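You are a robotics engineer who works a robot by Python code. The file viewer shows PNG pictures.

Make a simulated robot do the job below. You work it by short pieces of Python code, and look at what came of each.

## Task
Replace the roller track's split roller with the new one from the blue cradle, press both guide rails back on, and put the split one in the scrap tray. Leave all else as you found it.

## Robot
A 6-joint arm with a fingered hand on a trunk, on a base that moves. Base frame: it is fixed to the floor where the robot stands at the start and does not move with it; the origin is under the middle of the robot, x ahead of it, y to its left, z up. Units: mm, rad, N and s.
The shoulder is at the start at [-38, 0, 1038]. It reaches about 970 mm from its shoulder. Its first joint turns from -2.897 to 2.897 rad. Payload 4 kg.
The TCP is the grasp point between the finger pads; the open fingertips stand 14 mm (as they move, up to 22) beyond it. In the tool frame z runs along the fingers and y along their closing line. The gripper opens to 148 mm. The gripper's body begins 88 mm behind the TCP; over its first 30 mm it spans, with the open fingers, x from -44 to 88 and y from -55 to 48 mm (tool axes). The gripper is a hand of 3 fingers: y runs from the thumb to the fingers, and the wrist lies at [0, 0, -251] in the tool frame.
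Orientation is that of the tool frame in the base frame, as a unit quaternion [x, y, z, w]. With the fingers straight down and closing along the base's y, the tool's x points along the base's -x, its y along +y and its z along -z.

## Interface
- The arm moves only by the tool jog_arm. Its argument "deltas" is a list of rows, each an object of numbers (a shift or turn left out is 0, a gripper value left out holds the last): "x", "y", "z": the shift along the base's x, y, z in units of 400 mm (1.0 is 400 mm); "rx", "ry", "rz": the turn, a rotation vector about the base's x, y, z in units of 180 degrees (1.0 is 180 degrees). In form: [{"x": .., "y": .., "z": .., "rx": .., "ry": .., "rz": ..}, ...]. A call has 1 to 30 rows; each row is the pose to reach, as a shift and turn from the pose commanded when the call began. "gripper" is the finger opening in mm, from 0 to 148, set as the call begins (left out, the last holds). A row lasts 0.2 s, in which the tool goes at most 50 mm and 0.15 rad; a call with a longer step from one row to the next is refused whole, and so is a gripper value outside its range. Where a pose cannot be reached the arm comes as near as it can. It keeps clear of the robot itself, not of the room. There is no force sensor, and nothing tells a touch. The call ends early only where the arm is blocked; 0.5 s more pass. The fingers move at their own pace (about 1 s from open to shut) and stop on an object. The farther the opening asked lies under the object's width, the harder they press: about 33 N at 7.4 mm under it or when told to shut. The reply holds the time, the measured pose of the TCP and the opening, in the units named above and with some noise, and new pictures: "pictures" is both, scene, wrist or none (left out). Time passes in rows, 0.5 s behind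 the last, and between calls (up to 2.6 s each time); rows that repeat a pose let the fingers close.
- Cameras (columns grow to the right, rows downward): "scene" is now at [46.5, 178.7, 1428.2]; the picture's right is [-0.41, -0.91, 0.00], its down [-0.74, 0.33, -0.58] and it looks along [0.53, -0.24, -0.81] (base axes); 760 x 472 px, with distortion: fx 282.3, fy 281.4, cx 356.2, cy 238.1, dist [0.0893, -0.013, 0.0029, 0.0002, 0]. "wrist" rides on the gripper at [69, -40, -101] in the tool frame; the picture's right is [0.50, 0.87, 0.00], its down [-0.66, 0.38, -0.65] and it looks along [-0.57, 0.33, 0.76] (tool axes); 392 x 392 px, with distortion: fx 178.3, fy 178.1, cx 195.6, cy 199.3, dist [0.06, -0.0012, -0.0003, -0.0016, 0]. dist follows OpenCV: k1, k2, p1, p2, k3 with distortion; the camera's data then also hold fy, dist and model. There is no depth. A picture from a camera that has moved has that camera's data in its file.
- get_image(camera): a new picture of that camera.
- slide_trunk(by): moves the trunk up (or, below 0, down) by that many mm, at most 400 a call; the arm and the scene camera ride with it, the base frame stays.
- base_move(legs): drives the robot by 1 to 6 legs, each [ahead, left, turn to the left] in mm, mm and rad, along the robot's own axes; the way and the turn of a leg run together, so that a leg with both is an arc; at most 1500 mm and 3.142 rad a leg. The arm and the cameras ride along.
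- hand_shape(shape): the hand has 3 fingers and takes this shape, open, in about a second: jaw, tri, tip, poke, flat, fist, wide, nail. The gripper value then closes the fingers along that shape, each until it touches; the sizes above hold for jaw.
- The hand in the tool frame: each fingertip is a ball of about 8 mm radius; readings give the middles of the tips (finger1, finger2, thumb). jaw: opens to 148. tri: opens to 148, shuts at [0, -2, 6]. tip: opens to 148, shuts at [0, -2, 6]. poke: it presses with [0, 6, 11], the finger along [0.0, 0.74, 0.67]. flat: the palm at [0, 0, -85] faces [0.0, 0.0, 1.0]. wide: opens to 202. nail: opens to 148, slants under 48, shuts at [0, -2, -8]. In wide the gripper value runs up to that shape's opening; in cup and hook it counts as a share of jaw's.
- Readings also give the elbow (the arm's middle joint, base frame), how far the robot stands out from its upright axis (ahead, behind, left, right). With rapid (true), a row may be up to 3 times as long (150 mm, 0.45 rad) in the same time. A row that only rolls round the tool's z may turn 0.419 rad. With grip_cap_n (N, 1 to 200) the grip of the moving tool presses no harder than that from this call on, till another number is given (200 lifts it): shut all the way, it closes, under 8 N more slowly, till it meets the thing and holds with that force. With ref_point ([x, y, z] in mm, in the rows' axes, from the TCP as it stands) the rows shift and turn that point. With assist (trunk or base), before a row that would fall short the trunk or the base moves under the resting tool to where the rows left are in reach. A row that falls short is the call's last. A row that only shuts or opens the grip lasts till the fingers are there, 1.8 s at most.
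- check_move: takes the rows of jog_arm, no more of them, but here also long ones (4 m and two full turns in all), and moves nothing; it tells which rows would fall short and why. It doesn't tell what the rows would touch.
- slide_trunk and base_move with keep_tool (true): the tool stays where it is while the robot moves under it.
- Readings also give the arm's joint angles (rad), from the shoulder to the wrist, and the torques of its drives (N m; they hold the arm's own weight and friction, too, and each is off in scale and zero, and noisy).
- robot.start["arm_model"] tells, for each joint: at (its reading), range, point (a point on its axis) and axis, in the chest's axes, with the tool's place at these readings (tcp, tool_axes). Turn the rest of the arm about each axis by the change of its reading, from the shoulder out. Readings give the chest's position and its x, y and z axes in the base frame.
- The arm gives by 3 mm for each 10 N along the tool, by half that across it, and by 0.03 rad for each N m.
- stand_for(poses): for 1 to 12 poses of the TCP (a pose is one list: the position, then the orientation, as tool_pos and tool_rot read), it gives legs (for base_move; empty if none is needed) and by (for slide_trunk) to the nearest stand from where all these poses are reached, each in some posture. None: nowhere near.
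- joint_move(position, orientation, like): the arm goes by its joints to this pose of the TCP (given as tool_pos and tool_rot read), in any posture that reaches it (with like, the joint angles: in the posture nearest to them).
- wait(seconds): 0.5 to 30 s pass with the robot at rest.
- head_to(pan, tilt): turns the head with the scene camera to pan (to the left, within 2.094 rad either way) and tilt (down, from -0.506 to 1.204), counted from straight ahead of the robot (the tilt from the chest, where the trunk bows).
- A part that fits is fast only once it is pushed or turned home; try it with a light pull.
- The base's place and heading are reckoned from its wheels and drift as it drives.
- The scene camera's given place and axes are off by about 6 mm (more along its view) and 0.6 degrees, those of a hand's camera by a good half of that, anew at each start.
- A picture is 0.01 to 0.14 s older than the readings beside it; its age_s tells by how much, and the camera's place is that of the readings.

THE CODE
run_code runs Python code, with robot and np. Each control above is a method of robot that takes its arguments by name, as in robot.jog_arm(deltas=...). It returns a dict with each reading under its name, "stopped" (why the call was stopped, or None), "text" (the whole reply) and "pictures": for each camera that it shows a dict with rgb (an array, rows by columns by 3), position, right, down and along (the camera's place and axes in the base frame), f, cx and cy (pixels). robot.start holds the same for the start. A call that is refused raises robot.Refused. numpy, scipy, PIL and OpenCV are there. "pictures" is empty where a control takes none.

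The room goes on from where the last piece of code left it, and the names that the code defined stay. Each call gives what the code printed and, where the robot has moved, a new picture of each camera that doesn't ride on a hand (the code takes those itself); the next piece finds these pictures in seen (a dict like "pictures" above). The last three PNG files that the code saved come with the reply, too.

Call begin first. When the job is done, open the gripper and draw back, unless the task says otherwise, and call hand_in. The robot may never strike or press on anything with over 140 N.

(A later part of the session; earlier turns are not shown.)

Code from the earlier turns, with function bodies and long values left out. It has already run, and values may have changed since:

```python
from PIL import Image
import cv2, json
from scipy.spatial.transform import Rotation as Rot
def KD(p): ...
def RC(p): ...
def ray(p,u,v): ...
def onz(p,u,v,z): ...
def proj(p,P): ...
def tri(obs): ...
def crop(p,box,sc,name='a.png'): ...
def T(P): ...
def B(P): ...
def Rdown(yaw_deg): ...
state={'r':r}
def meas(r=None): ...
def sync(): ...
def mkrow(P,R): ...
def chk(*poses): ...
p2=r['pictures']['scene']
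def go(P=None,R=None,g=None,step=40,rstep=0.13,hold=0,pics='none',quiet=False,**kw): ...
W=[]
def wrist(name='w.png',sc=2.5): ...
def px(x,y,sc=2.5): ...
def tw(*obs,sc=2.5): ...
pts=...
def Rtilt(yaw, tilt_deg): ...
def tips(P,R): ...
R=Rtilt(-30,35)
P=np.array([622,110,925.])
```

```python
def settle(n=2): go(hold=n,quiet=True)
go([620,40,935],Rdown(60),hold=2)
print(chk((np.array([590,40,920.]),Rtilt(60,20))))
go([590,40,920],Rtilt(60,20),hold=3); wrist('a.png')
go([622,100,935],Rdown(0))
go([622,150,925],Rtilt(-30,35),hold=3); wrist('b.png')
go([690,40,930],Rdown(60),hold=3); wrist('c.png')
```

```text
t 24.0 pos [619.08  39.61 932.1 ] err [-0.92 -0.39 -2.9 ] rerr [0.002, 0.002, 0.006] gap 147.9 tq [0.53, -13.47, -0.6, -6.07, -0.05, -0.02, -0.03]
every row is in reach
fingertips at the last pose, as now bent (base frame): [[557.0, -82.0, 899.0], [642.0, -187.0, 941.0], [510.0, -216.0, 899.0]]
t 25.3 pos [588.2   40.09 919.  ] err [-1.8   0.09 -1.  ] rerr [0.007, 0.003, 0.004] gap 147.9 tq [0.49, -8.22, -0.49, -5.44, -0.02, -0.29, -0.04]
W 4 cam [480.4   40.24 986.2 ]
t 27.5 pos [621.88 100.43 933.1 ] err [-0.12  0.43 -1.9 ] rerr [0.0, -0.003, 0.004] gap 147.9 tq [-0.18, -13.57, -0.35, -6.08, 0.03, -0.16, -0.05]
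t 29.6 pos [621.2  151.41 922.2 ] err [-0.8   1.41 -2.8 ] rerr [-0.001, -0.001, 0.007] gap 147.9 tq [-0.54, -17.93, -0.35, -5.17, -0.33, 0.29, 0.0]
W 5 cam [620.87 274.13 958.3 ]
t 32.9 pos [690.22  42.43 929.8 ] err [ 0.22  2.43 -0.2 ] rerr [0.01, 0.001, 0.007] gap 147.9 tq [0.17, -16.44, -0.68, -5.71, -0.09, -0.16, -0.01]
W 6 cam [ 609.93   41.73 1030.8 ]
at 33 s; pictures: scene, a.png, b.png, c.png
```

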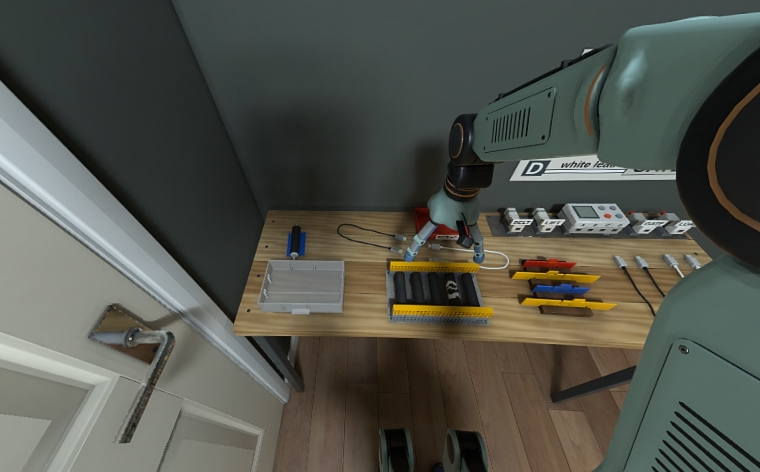

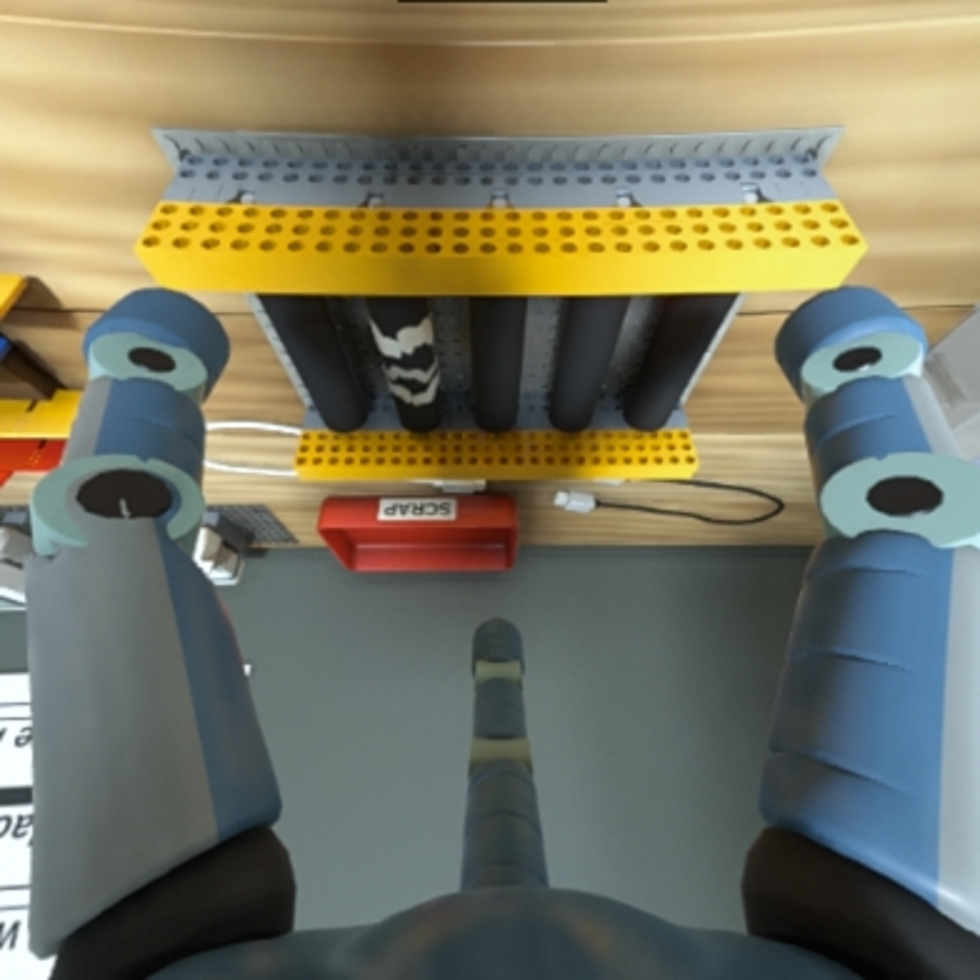

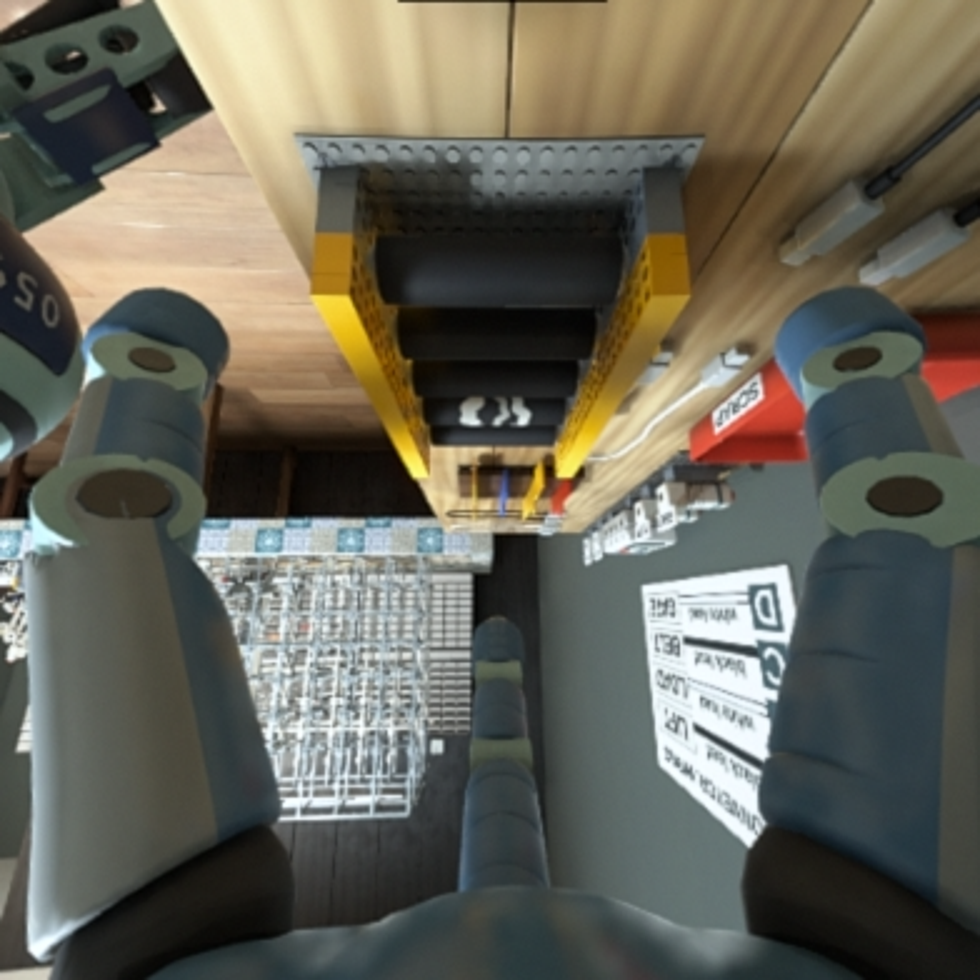

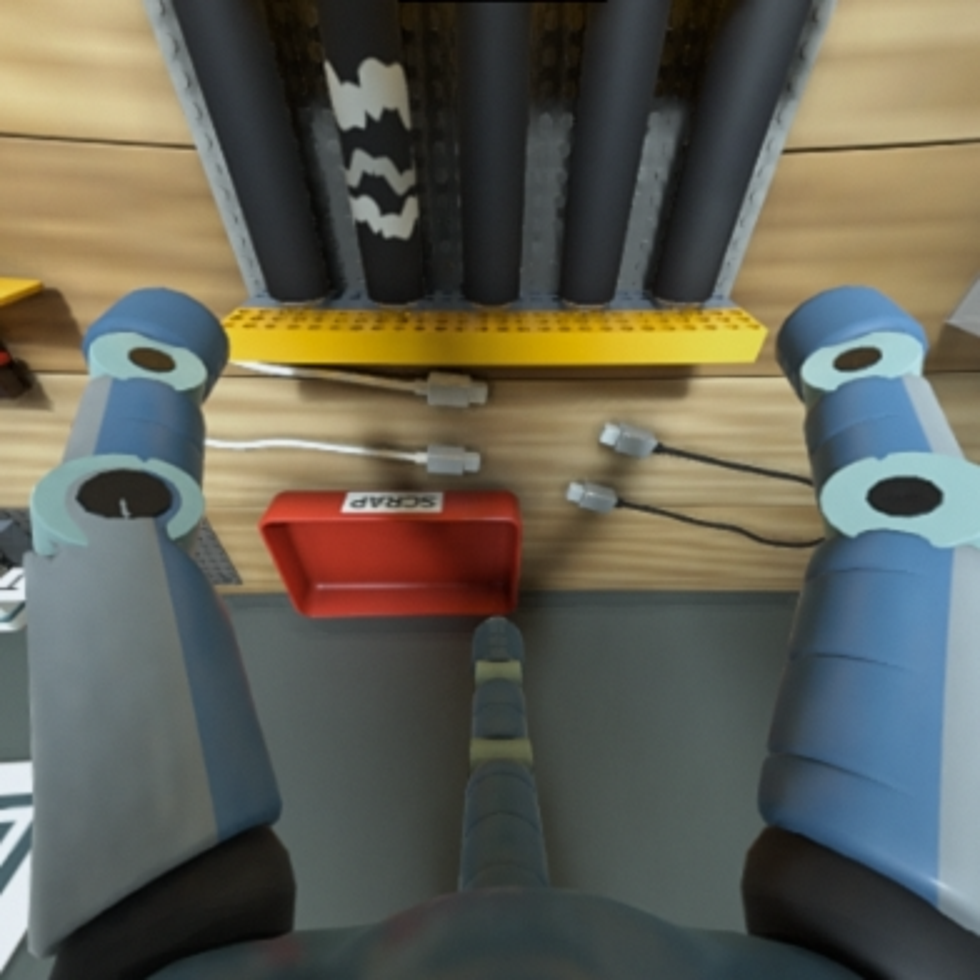

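```python
from scipy.optimize import least_squares
obs={k:list(v) for k,v in pts.items() if k[0] in 'NF'}
def add(i,**kw):
    for k,(x,y) in kw.items(): obs.setdefault(k,[]).append((i,x,y))
add(4,NRo=(134,253),NRi=(160,288),NLo=(868,246),NLi=(838,286),NRob=(160,201),NLob=(838,201),FRi=(295,470),FRo=(298,479),FLi=(698,468),FLo=(694,477),FRib=(303,431),FLib=(690,430),PNR=(151,128),PNL=(845,126))
add(5,NLo=(311,293),NLi=(348,294),NLob=(315,233),NLib=(352,233),FLi=(652,295),FLo=(691,295),FLib=(647,234),FLob=(686,234),NRo=(413,477),NRi=(429,477),FRi=(558,477),FRo=(575,477),PNL=(294,133),PFL=(705,135))
add(6,FLi=(768,328),FLo=(757,362),FLib=(745,309),FRib=(243,309))
add(2,PNR=(221,156),PNL=(831,153))
def mpt(k,m):
    u,v,z,yaw,L,si,th,h,pw,pl,pz=m
    if k[0]=='P': q=np.array([pw/2*(1 if k[1]=='F' else -1),pl/2*(1 if k[2]=='L' else -1),-pz])
    else: q=np.array([(si/2+(th if k[2]=='o' else 0))*(1 if k[0]=='F' else -1),L/2*(1 if k[1]=='L' else -1),-h if k.endswith('b') else 0])
    return Rot.from_euler('z',yaw).apply(q)+[u,v,z]
def corr(p,he,e=None):
    q=dict(p); Rc=RC(p); U,_,Vt=np.linalg.svd(Rc); Rc=U@Vt
    x=np.array(he,float)+(0 if e is None else e)
    q['position']=np.array(p['position'])+Rc@x[:3]; Rn=Rc@Rot.from_rotvec(x[3:]).as_matrix()
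    q['right'],q['down'],q['along']=Rn.T; return q
nI=7
def res(x):
    m=x[:11];he=x[11:17];E=x[17:].reshape(-1,6)
    C=[corr(W[i],he,E[i]) for i in range(nI)]
    r=[]
    for k,o in obs.items():
        P=B(mpt(k,m))
        for i,a,b in o: r+=list((proj(C[i],P)[0]-px(a,b))/0.5)
    r+=list(he/np.array([3,3,4,.006,.006,.006]))+list((E/np.array([.7,.7,.7,.002,.002,.002])).ravel())
    return np.array(r)
x0=np.r_[622,40,863,0,200,96,12,24,136,208,55,np.zeros(6+6*nI)]
sol=least_squares(res,x0,loss='soft_l1',x_scale='jac')
np.set_printoptions(precision=3)
print(sol.x[:11],sol.x[11:17]);print(sol.x[17:].reshape(-1,6));print(np.std(sol.fun), np.sqrt(np.diag(np.linalg.inv(sol.jac.T@sol.jac)))[:17])
HE=sol.x[11:17].copy(); M=sol.x[:11].copy()
```

```text
[622.232  41.634 854.853   0.004 209.054 100.589  12.123  23.295 136.133 224.841  53.285] [-3.341 -4.566 -0.387 -0.006 -0.001  0.001]
[[-0.295 -0.13   0.196 -0.     0.    -0.001]
 [ 0.937 -0.082 -0.272  0.     0.001  0.   ]
 [ 0.23   0.053 -0.221  0.     0.002  0.   ]
 [-0.156 -0.635  0.039  0.    -0.005  0.013]
 [ 0.099 -0.444  0.112  0.001 -0.     0.   ]
 [-0.357  1.974 -0.149 -0.001 -0.    -0.001]
 [-0.275  0.215  0.28  -0.    -0.001 -0.   ]]
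1.0485845165653622 [0.594 0.497 1.852 0.005 1.642 0.829 0.197 0.345 1.139 1.812 0.524 0.888 1.683 2.273 0.002 0.004 0.003]
at 33 s; pictures: none, as the robot has not moved
```

```python
go([620,100,960],Rdown(0),hold=2)
tiles=[];st=[];FT={}
for shape in ['jaw','tip','nail']:
    r=robot.hand_shape(shape=shape); state['r']=r
    for g in (60,30,12,0):
        r=go(g=g,hold=4,quiet=True,pics='both'); print(shape,g,r['finger_gap'],r['fingertips']); FT[shape,g]=r
        if shape!='tip':
            tiles.append(r['pictures']['wrist']['rgb'])
            c=proj(r['pictures']['scene'],r['tool_pos'])[0].astype(int)
            st.append(cv2.resize(r['pictures']['scene']['rgb'][c[1]-70:c[1]+30,c[0]-50:c[0]+50],(392,392),interpolation=cv2.INTER_CUBIC))
Image.fromarray(np.vstack([np.hstack(tiles[:4]),np.hstack(tiles[4:])])).save('a.png')
Image.fromarray(np.vstack([np.hstack(st[:4]),np.hstack(st[4:])])).save('b.png')
```

```text
t 35.4 pos [617.478 100.554 956.9  ] err [-2.522  0.554 -3.1  ] rerr [0.0, -0.003, 0.007] gap 147.9 tq [0.07, -12.5, -0.36, -6.12, 0.08, -0.07, -0.03]
jaw 60 59.6 [[33.9, 19.1, 6.4], [-33.5, 19.2, 6.1], [0.0, -37.6, 6.9]]
jaw 30 29.6 [[19.9, 11.9, 5.9], [-19.7, 10.8, 6.4], [0.0, -23.7, 6.7]]
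jaw 12 12.1 [[12.6, 7.0, 6.8], [-12.1, 6.9, 6.0], [0.2, -14.2, 5.8]]
jaw 0 0.0 [[4.9, 3.5, 5.3], [-5.5, 3.8, 5.1], [-0.3, -5.0, 4.3]]
tip 60 58.9 [[33.2, 18.2, 5.7], [-32.9, 18.9, 5.7], [0.2, -37.8, 6.2]]
tip 30 28.3 [[18.9, 11.3, 6.3], [-20.7, 10.9, 5.5], [0.0, -23.1, 5.5]]
tip 12 11.0 [[11.9, 7.6, 5.7], [-12.0, 7.5, 5.4], [0.1, -14.2, 5.6]]
tip 0 0.0 [[5.6, 4.4, 5.7], [-5.3, 4.3, 5.5], [0.0, -4.9, 5.6]]
nail 60 59.0 [[33.2, 18.9, -0.2], [-31.6, 19.0, -0.9], [-0.4, -38.2, -1.3]]
nail 30 30.1 [[19.6, 11.3, -7.6], [-19.2, 11.2, -9.6], [-0.2, -23.0, -8.1]]
nail 12 12.8 [[11.6, 6.9, -9.5], [-12.3, 6.9, -8.6], [-0.4, -14.2, -7.4]]
nail 0 0.0 [[5.5, 4.7, -9.3], [-4.6, 3.1, -9.5], [-0.3, -5.8, -8.8]]
at 62 s; pictures: scene, a.png, b.png
```

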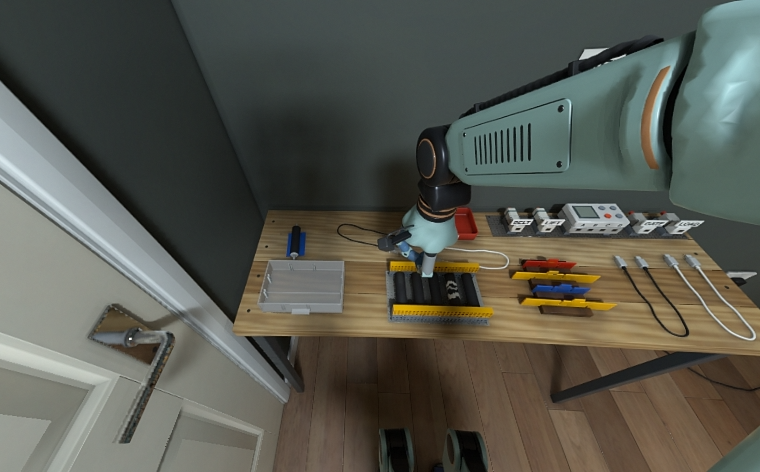

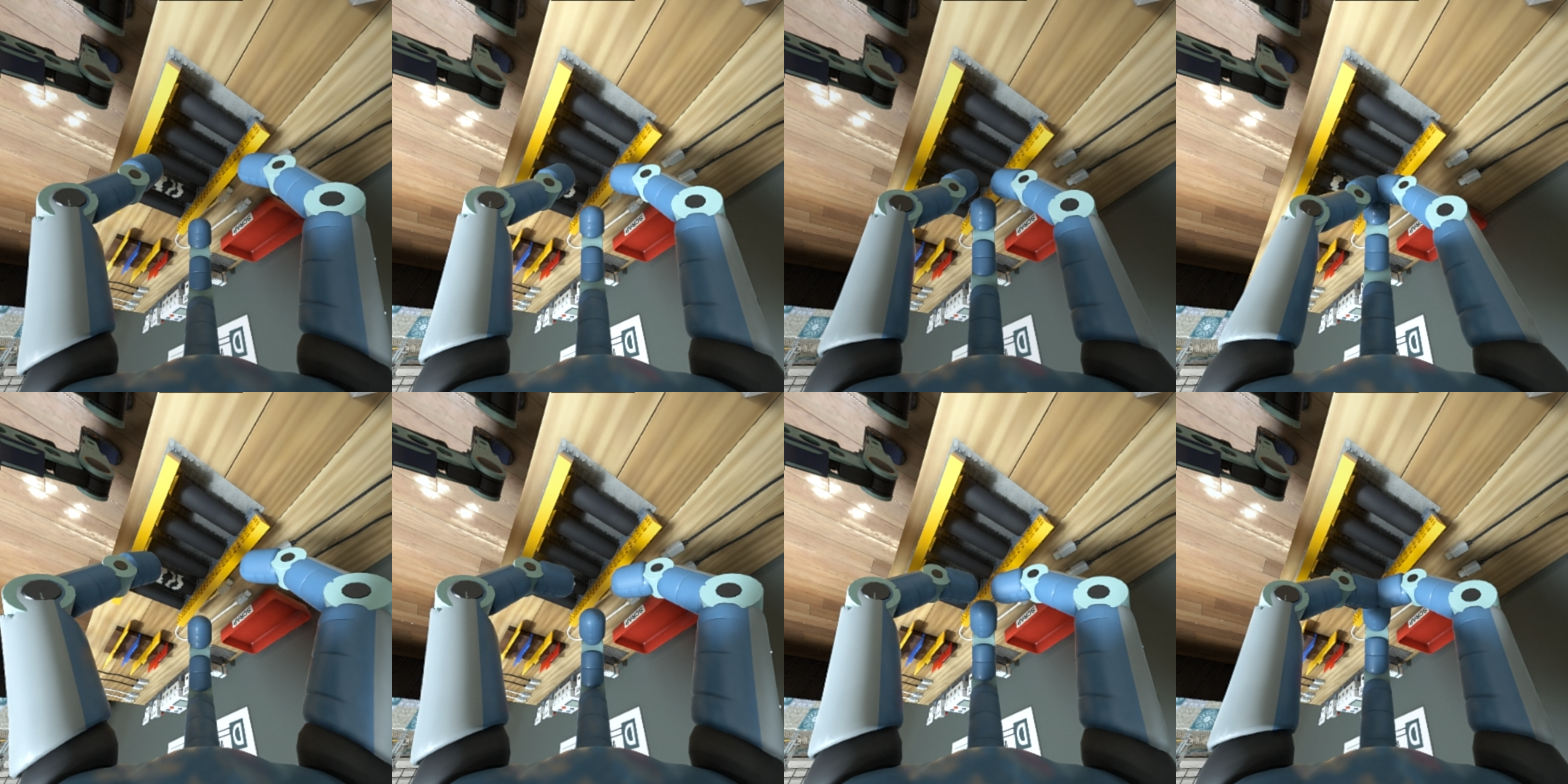

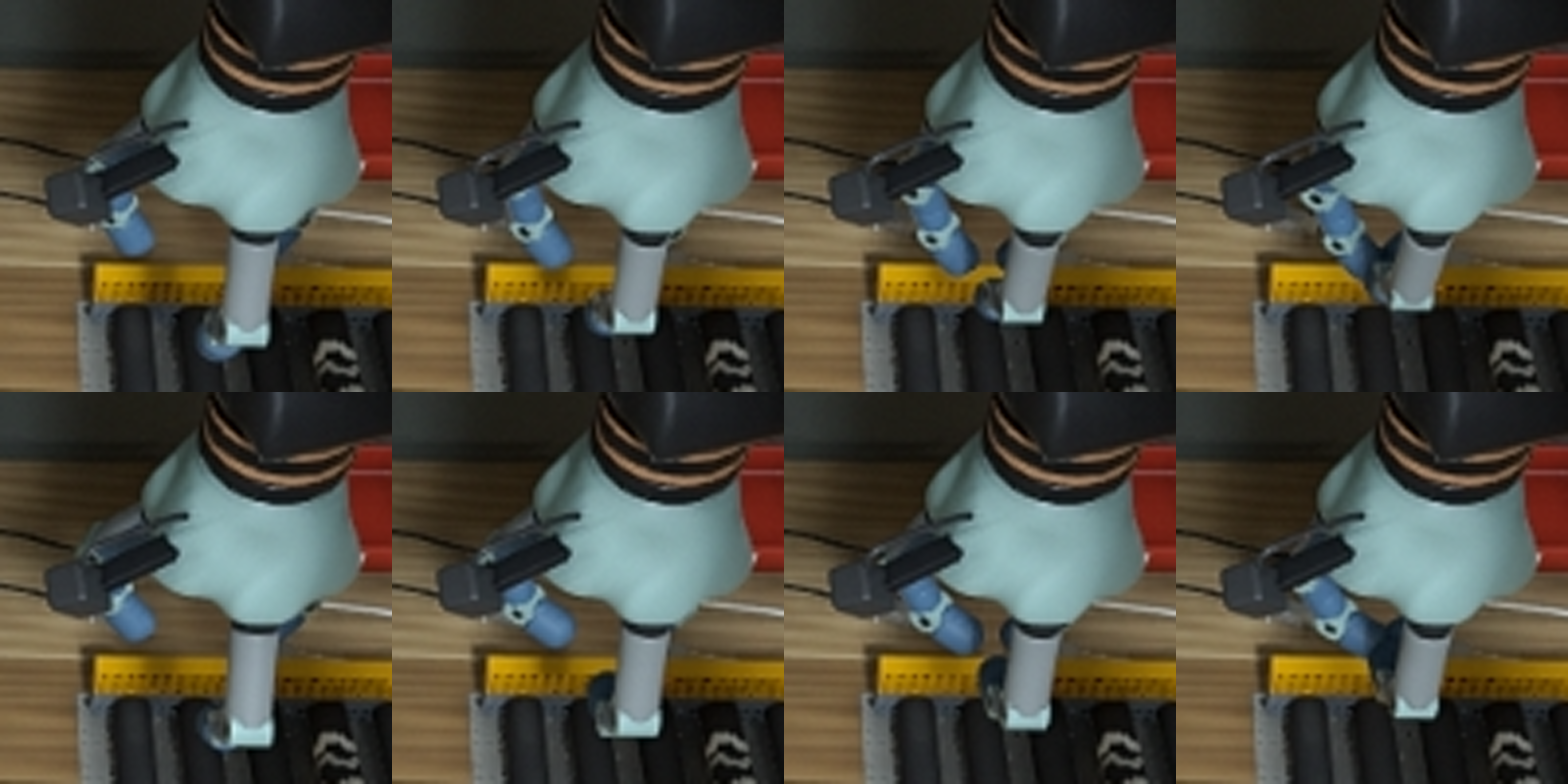

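```python
r=robot.hand_shape(shape='jaw'); state['r']=r
go([680,230,950],Rdown(60),g=148,hold=3); wrist(None)
go([760,385,930],Rdown(60),hold=3); wrist('b.png')
go([780,330,920],Rdown(130),hold=3); wrist('c.png')
from PIL import ImageDraw
def ortho(p,ur,vr,z,s=1.0,grid=50):
    us=np.arange(ur[1],ur[0],-1/s); vs=np.arange(vr[1],vr[0],-1/s)
    V,U=np.meshgrid(vs,us); P=B(np.stack([U,V,np.full_like(U,z)],-1).reshape(-1,3))
    c=(P-np.array(p['position']))@RC(p); x=c[:,0]/c[:,2]; y=c[:,1]/c[:,2]; r2=x*x+y*y
    K,D=KD(p); f=1+D[0]*r2+D[1]*r2*r2
    xd=x*f+2*D[2]*x*y+D[3]*(r2+2*x*x); yd=y*f+D[2]*(r2+2*y*y)+2*D[3]*x*y
    mx=(K[0,0]*xd+K[0,2]); my=(K[1,1]*yd+K[1,2]); mx[(c[:,2]<1)|(r2>4)]=-99
    im=Image.fromarray(cv2.remap(p['rgb'],mx.reshape(U.shape).astype('f4'),my.reshape(U.shape).astype('f4'),cv2.INTER_CUBIC))
    if grid:
        d=ImageDraw.Draw(im,'RGBA')
        for u in range(int(np.ceil(ur[0]/grid)*grid),int(ur[1]),grid):
            y=(ur[1]-u)*s; d.line([(0,y),(im.width,y)],fill=(0,255,255,70)); d.text((2,y),str(u),fill=(255,0,255))
        for v in range(int(np.ceil(vr[0]/grid)*grid),int(vr[1]),grid):
            x=(vr[1]-v)*s; d.line([(x,0),(x,im.height)],fill=(0,255,255,70)); d.text((x+2,2),str(v),fill=(255,0,255))
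    return im
def C(i): return corr(W[i],HE)
Image.fromarray(np.vstack([np.array(ortho(p2,(490,930),(-300,520),801,1.6)),np.array(ortho(C(7),(490,930),(-300,520),801,1.6))])).save('a.png')
```

```text
t 65.3 pos [678.989 228.921 948.3  ] err [-1.011 -1.079 -1.7  ] rerr [-0.002, 0.004, 0.004] gap 147.8 tq [-0.23, -18.12, -0.42, -6.65, 0.03, -0.14, -0.05]
W 7 cam [ 600.391  230.003 1048.3  ]
t 67.0 pos [757.026 385.223 925.5  ] err [-2.974  0.223 -4.5  ] rerr [-0.002, 0.004, 0.004] gap 147.8 tq [-1.6, -24.76, -0.23, -6.97, 0.0, -0.06, 0.02]
W 8 cam [ 677.225  386.404 1026.6  ]
t 69.7 pos [779.016 330.538 917.9  ] err [-0.984  0.538 -2.1  ] rerr [-0.001, 0.006, 0.007] gap 147.8 tq [-1.72, -24.38, -0.29, -7.34, -0.08, -0.09, 0.14]
W 9 cam [ 754.482  256.582 1018.7  ]
at 70 s; pictures: scene, b.png, c.png, a.png
```

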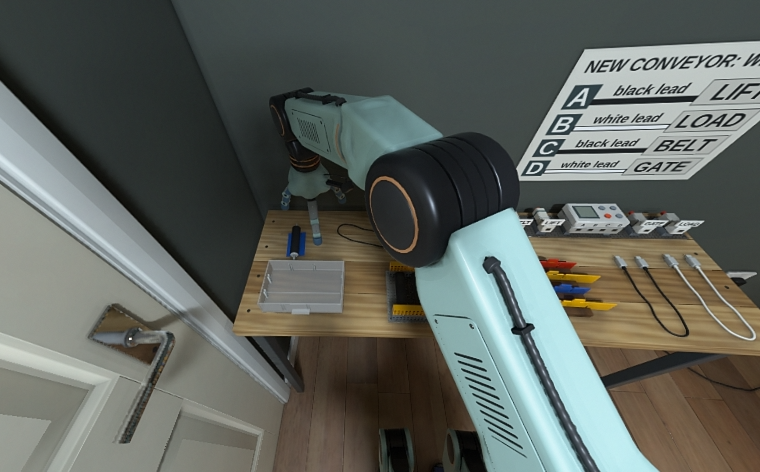

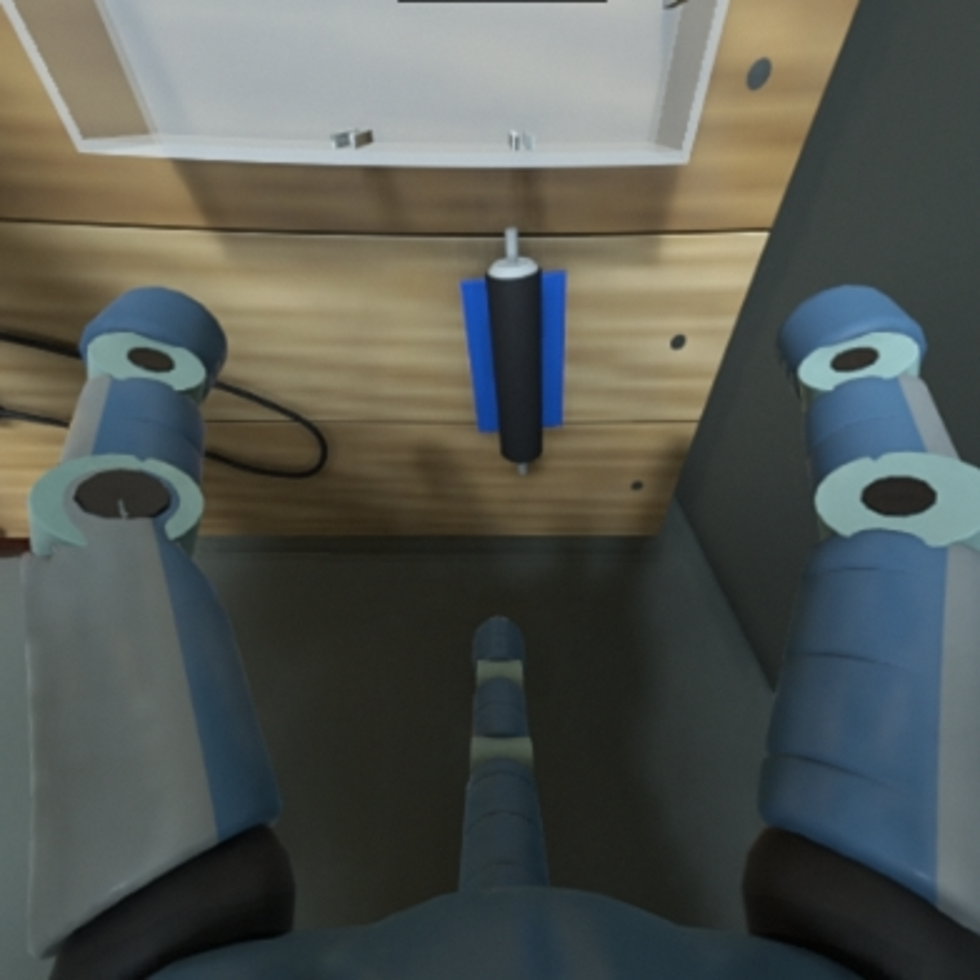

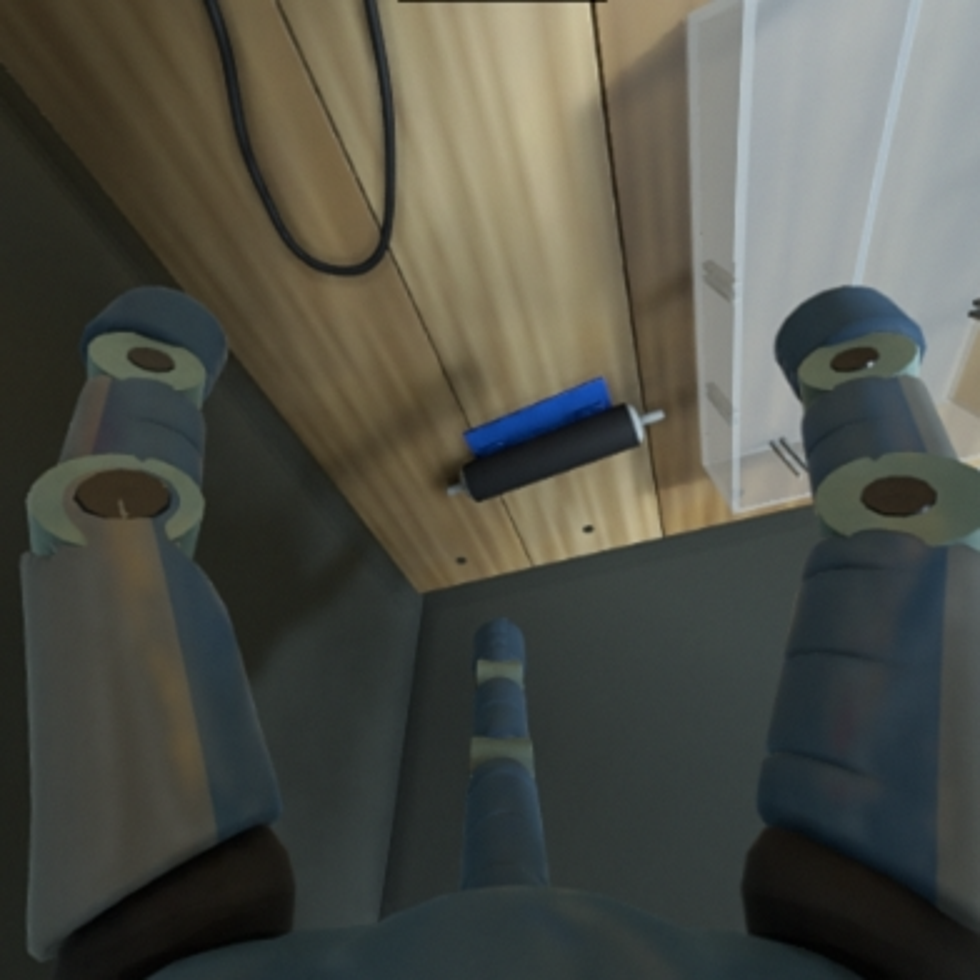

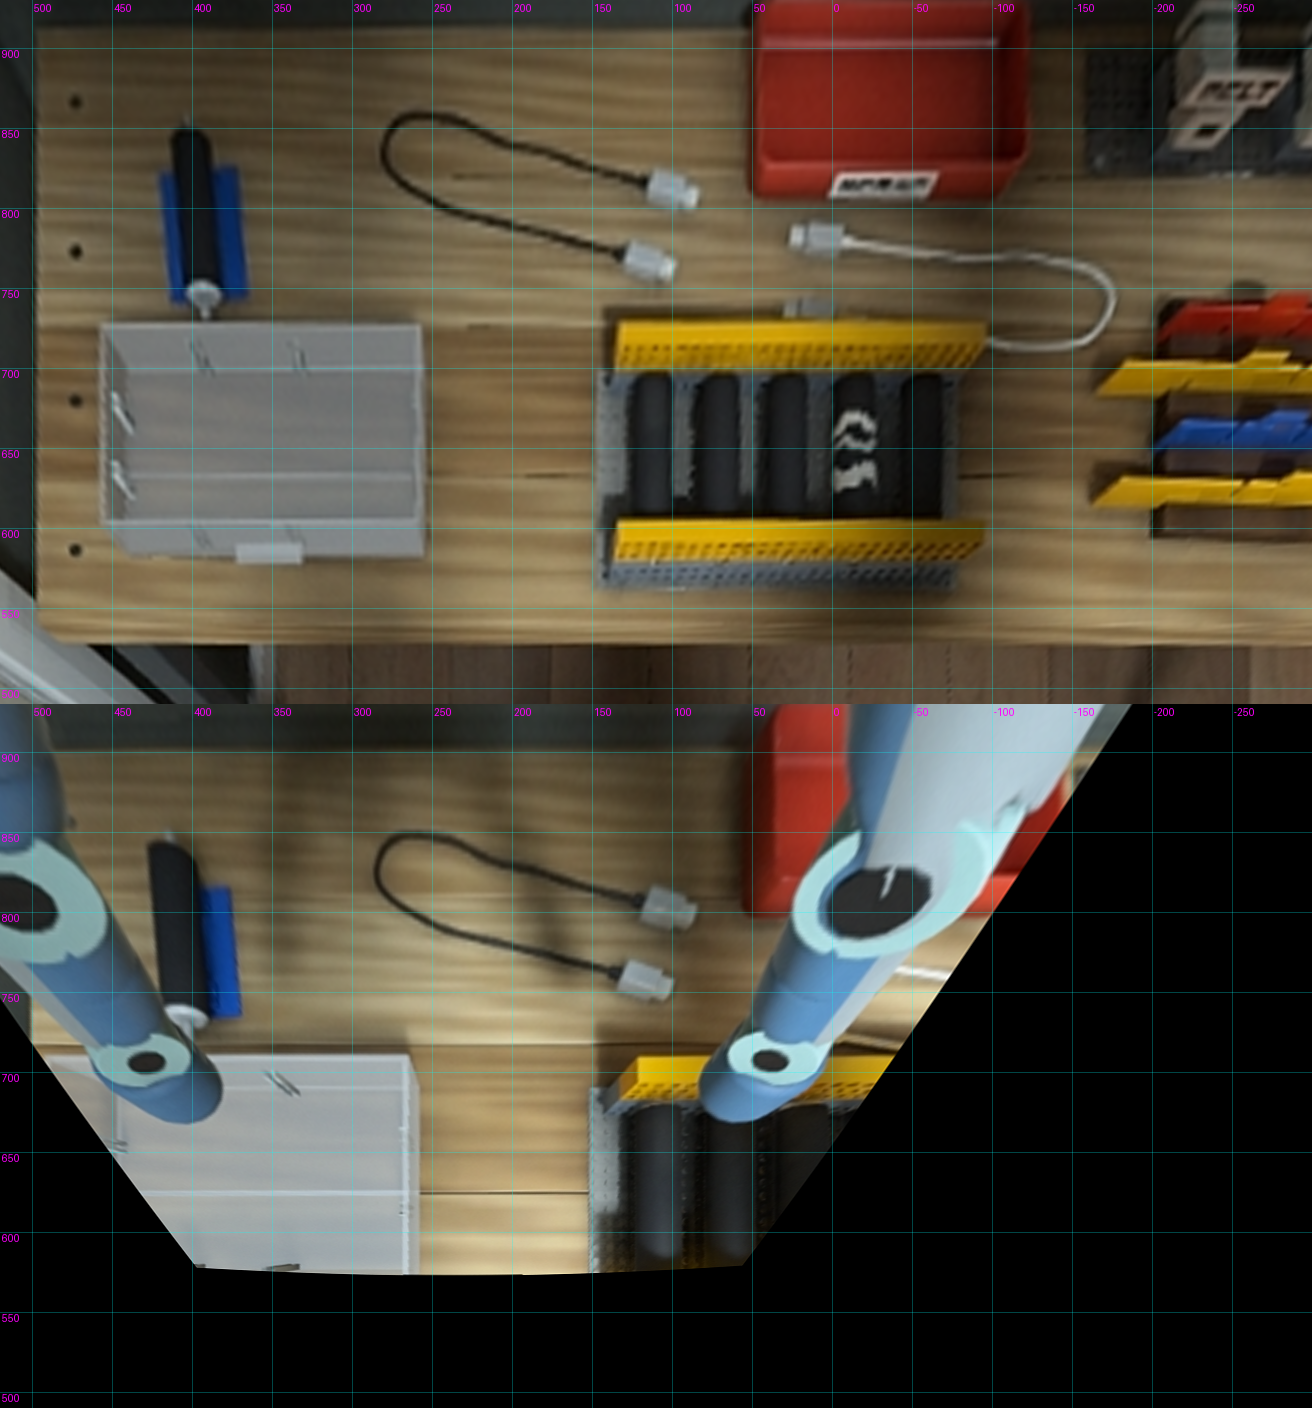

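```python
TP={}
def snap(name=None,sc=2.5):
    r=go(hold=2,quiet=True,pics='wrist'); p=r['pictures']['wrist']; W.append(p); TP[len(W)-1]=r
    if name: Image.fromarray(p['rgb']).resize((int(392*sc),)*2,Image.BICUBIC).save(name)
    print('W',len(W)-1,'tcp',meas()[0],'gap',r['finger_gap']); return len(W)-1
go([700,150,950],Rdown(60),quiet=True)
for P,yaw in [([640,42,900],60),([622,-10,900],140),([622,90,900],-30),([600,42,900],-100),([570,42,900],0),([680,42,900],0)]:
    go(P,Rdown(yaw),hold=2,quiet=True); snap()
Image.fromarray(np.vstack([np.hstack([W[i]['rgb'] for i in (10,11,12)]),np.hstack([W[i]['rgb'] for i in (13,14,15)])])).resize((1764,1176),Image.BICUBIC).save('a.png')
```

```text
W 10 tcp [643.633  44.922 899.   ] gap 147.8
W 11 tcp [620.152 -10.378 899.   ] gap 147.8
W 12 tcp [621.236  91.278 897.7  ] gap 147.8
W 13 tcp [599.565  42.474 898.9  ] gap 147.8
W 14 tcp [567.909  42.149 898.3  ] gap 147.8
W 15 tcp [679.587  45.41  895.9  ] gap 147.8
at 92 s; pictures: scene, a.png
```

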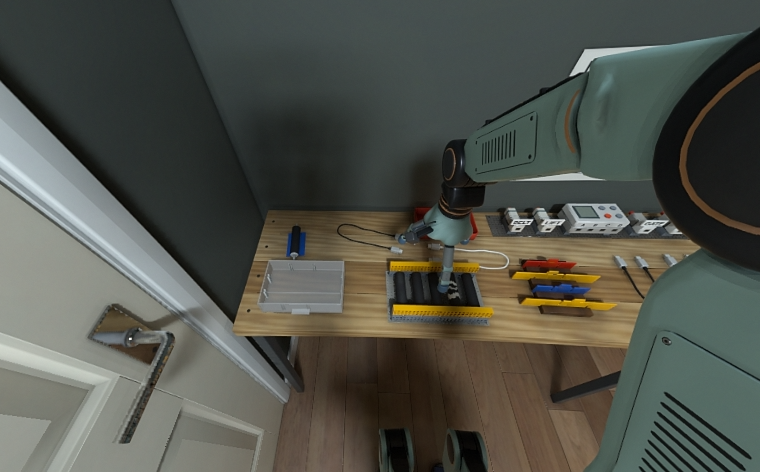

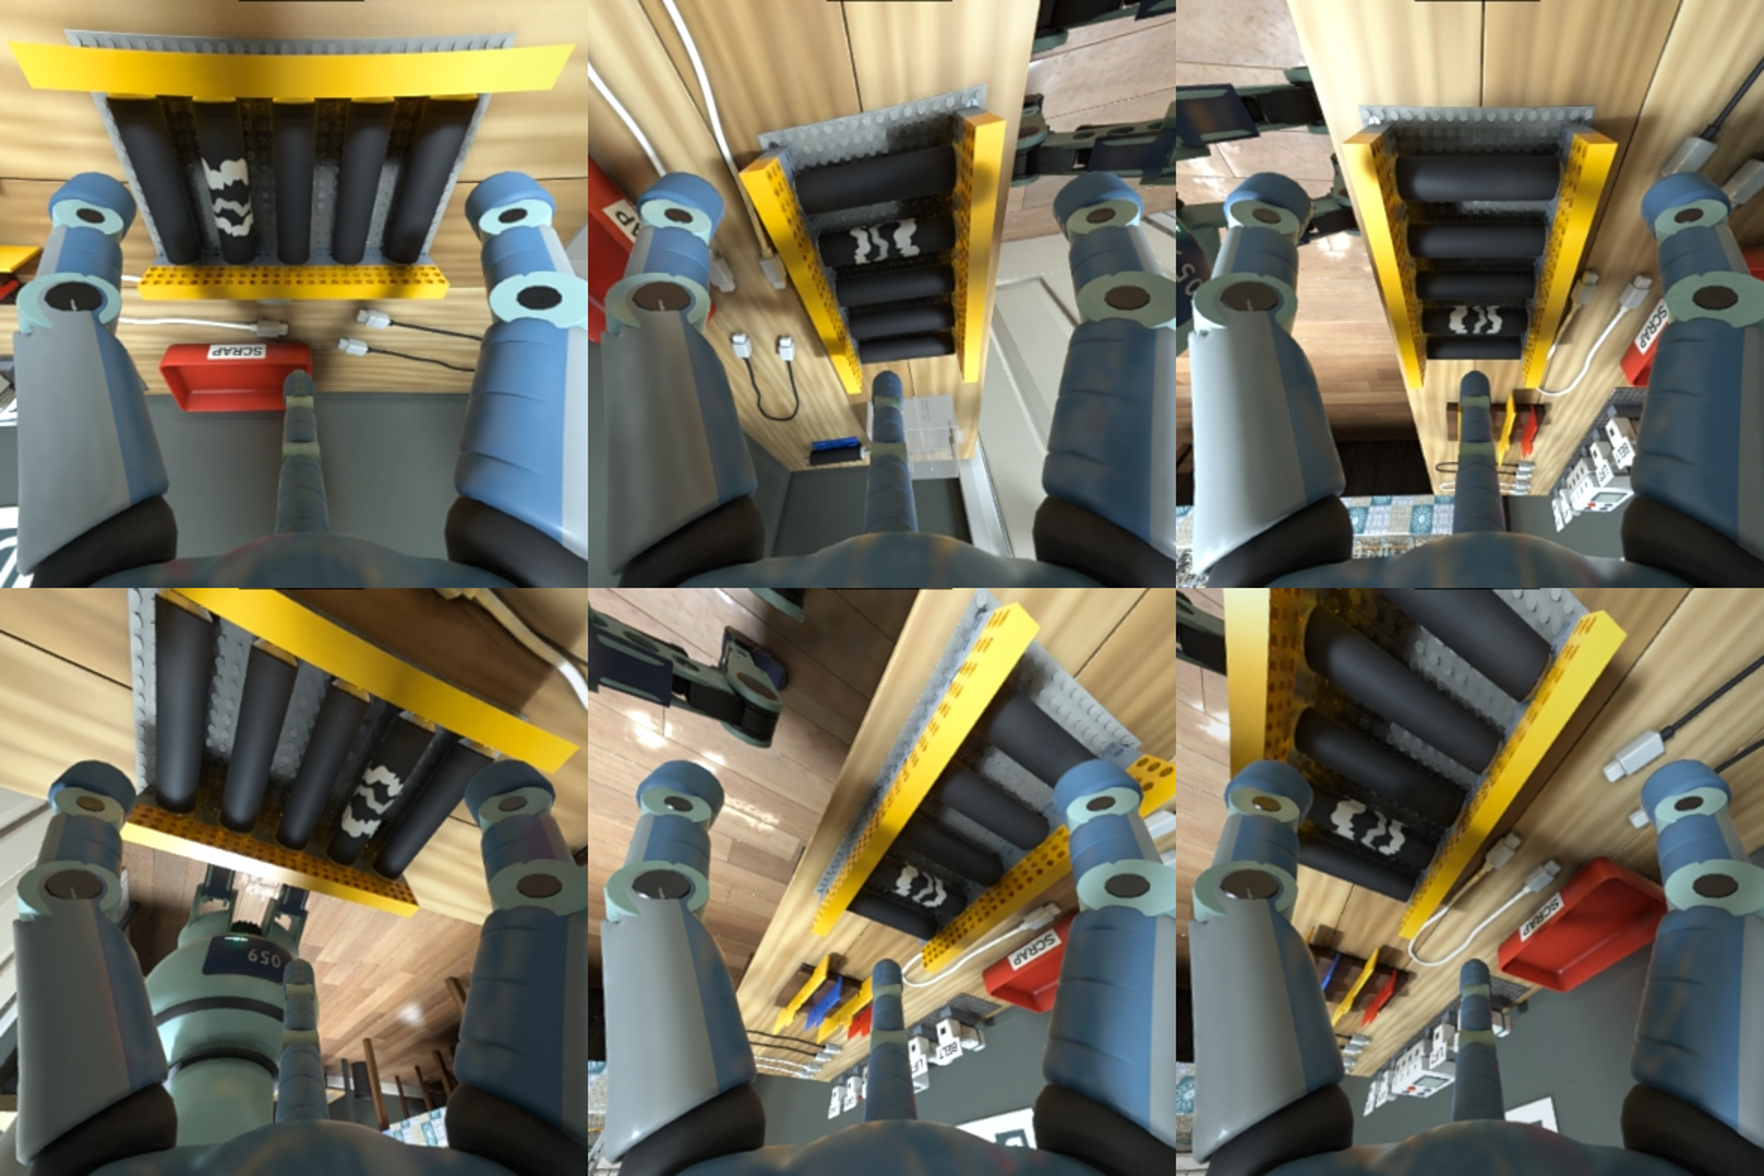

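```python
from scipy.ndimage import map_coordinates, gaussian_filter
import itertools
def fproj(p,Pt):
    c=(B(Pt)-np.array(p['position']))@RC(p); x=c[:,0]/c[:,2]; y=c[:,1]/c[:,2]; r2=x*x+y*y
    K,D=KD(p); f=1+D[0]*r2+D[1]*r2*r2
    xd=x*f+2*D[2]*x*y+D[3]*(r2+2*x*x); yd=y*f+D[2]*(r2+2*y*y)+2*D[3]*x*y
    return np.c_[K[0,0]*xd+K[0,2],K[1,1]*yd+K[1,2]]
def boxedges(cam_local,half,step=4,sil=True,skip=None):
    out=[]
    for ax in range(3):
        a,b=[k for k in range(3) if k!=ax]
        for sa,sb in itertools.product((-1,1),(-1,1)):
            fa=sa*cam_local[a]>half[a]; fb=sb*cam_local[b]>half[b]
            if (fa!=fb) or (not sil and fa and fb):
                if skip and skip(ax,{a:sa,b:sb}): continue
                n=max(3,int(2*half[ax]/step))
                for t in np.linspace(-half[ax]+2,half[ax]-2,n):
                    q=np.zeros(3);q[ax]=t;q[a]=sa*half[a];q[b]=sb*half[b]; d=np.zeros(3);d[ax]=1
                    out.append((q,d))
    return np.array([o[0] for o in out]),np.array([o[1] for o in out])
def yellow(rgb):
    x=rgb.astype(float); return (x[...,0]+x[...,1])/2-x[...,2]
def findedges(p,Pt,Dt,rng=3.,mask=None,chan=None,minstr=8):
    img=gaussian_filter(p['rgb'].astype(float),(0.6,0.6,0)) if chan is None else gaussian_filter(chan(p['rgb']),0.6)[...,None]
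    a=fproj(p,Pt); t=fproj(p,Pt+Dt*0.5)-a; t/=np.linalg.norm(t,axis=1)[:,None]; n=np.c_[-t[:,1],t[:,0]]
    s=np.arange(-rng-.5,rng+.51,0.125)
    prof=0
    for o in(-1,0,1):
        xy=a[:,None]+n[:,None]*s[None,:,None]+o*t[:,None]
        prof=prof+np.stack([map_coordinates(img[...,c],[xy[...,1],xy[...,0]],order=3,mode='nearest') for c in range(img.shape[2])],-1)/3
    g=np.linalg.norm(prof[:,8:]-prof[:,:-8],axis=2); ss=s[4:-4]
    k=g.argmax(1); ok=(k>0)&(k<len(ss)-1)&(g.max(1)>minstr)&(a.min(1)>4)&(a[:,0]<img.shape[1]-4)&(a[:,1]<img.shape[0]-4)
    if mask is not None: ok&=~mask[np.clip(a[:,1].astype(int),0,391),np.clip(a[:,0].astype(int),0,391)]
    return ok,a+n*ss[k][:,None],n
mo=np.zeros((980,980),np.uint8)
for poly in ([(0,470),(70,320),(130,275),(210,285),(245,350),(220,540),(300,800),(310,890),(0,980)],[(980,420),(935,320),(880,275),(800,290),(765,350),(800,530),(745,790),(730,890),(980,980)],[(460,610),(535,610),(560,900),(450,900)],[(0,880),(980,880),(980,980),(0,980)]): cv2.fillPoly(mo,[np.array(poly)],1)
MO=cv2.resize(mo,(392,392),interpolation=cv2.INTER_NEAREST)>0
def trk(m): return np.array(m[:3]),Rot.from_euler('z',m[3]).as_matrix()
def overlay(p,segs,sc=2.5,box=None,dots=None):
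    im=Image.fromarray(p['rgb']); box=box or (0,0,im.width,im.height); im=im.crop(box); im=im.resize((int(im.width*sc),int(im.height*sc)),Image.BICUBIC); d=ImageDraw.Draw(im)
    f=lambda a:(a-np.array(box[:2])+.5)*sc-.5
    for a,b,*col in segs:
        q=f(fproj(p,np.linspace(a,b,25))); d.line([tuple(z) for z in q],fill=col[0] if col else (255,0,255))
    if dots is not None:
        for z in f(np.array(dots)): d.ellipse([z[0]-1,z[1]-1,z[0]+1,z[1]+1],fill=(0,255,0))
    return im
def boxsegs(c,R,half,col=(255,0,255)):
    S=[]
    for ax in range(3):
        a,b=[k for k in range(3) if k!=ax]
        for sa,sb in itertools.product((-1,1),(-1,1)):
            q=np.zeros(3);q[a]=sa*half[a];q[b]=sb*half[b];e=np.zeros(3);e[ax]=half[ax]
            S.append((c+R@(q-e),c+R@(q+e),col))
    return S
ids=[4,5,6,10,11,12,13,14,15,7]
# x: u,v,z,yaw, L,th,h,sep, bias, he(6), E
x=np.r_[M[:4],208,12,24,112,0,HE,np.zeros(6*len(ids))]
def railpts(x,side,Q):
    c,R=trk(x); return c+(Q*np.array([x[5],x[4],x[6]])/2+[side*x[7]/2,0,-x[6]/2])@R.T
for it,rng in enumerate((4,3,2,1.5)):
    O=[]
    for j,i in enumerate(ids):
        p=corr(W[i],x[9:15],x[15+6*j:21+6*j]); c,R=trk(x); half=np.array([x[5],x[4],x[6]])/2
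        for side in(-1,1):
            cl=(T(p['position'])-c)@R-[side*x[7]/2,0,-x[6]/2]
            Q,D=boxedges(cl,half,skip=lambda ax,s:ax==1 and s[2]==-1 and s[0]==-side); Q=Q/half
            ok,e,n=findedges(p,railpts(x,side,Q),D@R.T,rng,MO,chan=None)
            cen=fproj(p,railpts(x,side,Q*(np.abs(Q)<0.999)))
            sg=np.sign(((e-cen)*n).sum(1))
            O.append((j,side,Q[ok],e[ok],(n*sg[:,None])[ok]))
    def res(x):
        r=[]
        for j,side,Q,e,n in O:
            p=corr(W[ids[j]],x[9:15],x[15+6*j:21+6*j])
            r.append((((fproj(p,railpts(x,side,Q))-e)*n).sum(1)+x[8])/0.5)
        r.append(x[9:15]/np.array([3,3,4,.006,.006,.006])); r.append((x[15:].reshape(-1,6)/np.array([.4,.4,.4,.0015,.0015,.0015])).ravel())
        r.append((x[4:9]-[208,12,24,112,0])/np.array([.3,.3,.3,1,.3]))
        return np.concatenate(r)
    sol=least_squares(res,x,loss='soft_l1',x_scale='jac'); x=sol.x
    print(x[:9],x[9:12],x[12:15]*1000,np.median(abs(sol.fun))*.5,len(sol.fun))
print((x[15:].reshape(-1,6)*[1,1,1,1000,1000,1000]).round(1)); print(np.sqrt(np.diag(np.linalg.inv(sol.jac.T@sol.jac)))[:15])
HE=x[9:15].copy(); M=x[:4].copy(); XF=x.copy()
c,R=trk(M); HALF=np.array([6,104,12.])
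S=boxsegs(c+R@[-56,0,-12],R,HALF)+boxsegs(c+R@[56,0,-12],R,HALF)
Image.fromarray(np.vstack([np.hstack([np.array(overlay(C(i),S,2.2,(0,0,392,280))) for i in ii]) for ii in((10,12),(14,15))])).save('a.png')
```

```text
[622.384  41.426 853.845   0.002 207.958  12.562  23.784 112.3    -0.088] [-3.752 -5.458  1.224] [-4.404  1.06   1.882] 0.17196883244964195 1299
[622.353  41.437 854.22    0.003 207.957  12.543  23.837 112.328  -0.059] [-3.952 -5.18   0.869] [-4.33   2.122  1.666] 0.16025852259102102 1237
[622.341  41.437 854.143   0.002 207.971  12.497  23.898 112.255  -0.062] [-3.743 -5.353  0.997] [-5.131  1.045  1.95 ] 0.17006814568033427 1249
[622.357  41.524 854.066   0.002 207.97   12.527  23.911 112.178  -0.109] [-3.592 -5.532  1.096] [-5.656  0.377  2.153] 0.15363116019725592 1243
[[-0.2 -0.1 -0.8  2.1 -0.2  0.1]
 [-0.4  1.8  0.1  0.5  1.4 -0.6]
 [-0.3  0.1  0.1 -0.5 -1.2  0. ]
 [ 0.   0.4 -1.1 -1.6 -0.7 -0.1]
 [-0.1  0.5  0.2 -0.1  0.2 -1.5]
 [ 0.8 -0.8  1.3 -0.1 -0.4  1.7]
 [ 0.3 -0.3  0.  -0.3  0.4  0.7]
 [ 0.2 -1.1 -0.4  0.   1.2 -0.6]
 [-0.4  0.   0.4 -0.1 -0.7 -0.1]
 [ 0.1 -0.1  0.   0.3  0.3  0.7]]
[0.234 0.265 1.029 0.003 0.27  0.099 0.186 0.18  0.085 0.426 0.772 0.815 0.001 0.002 0.002]
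at 92 s; pictures: a.png
```

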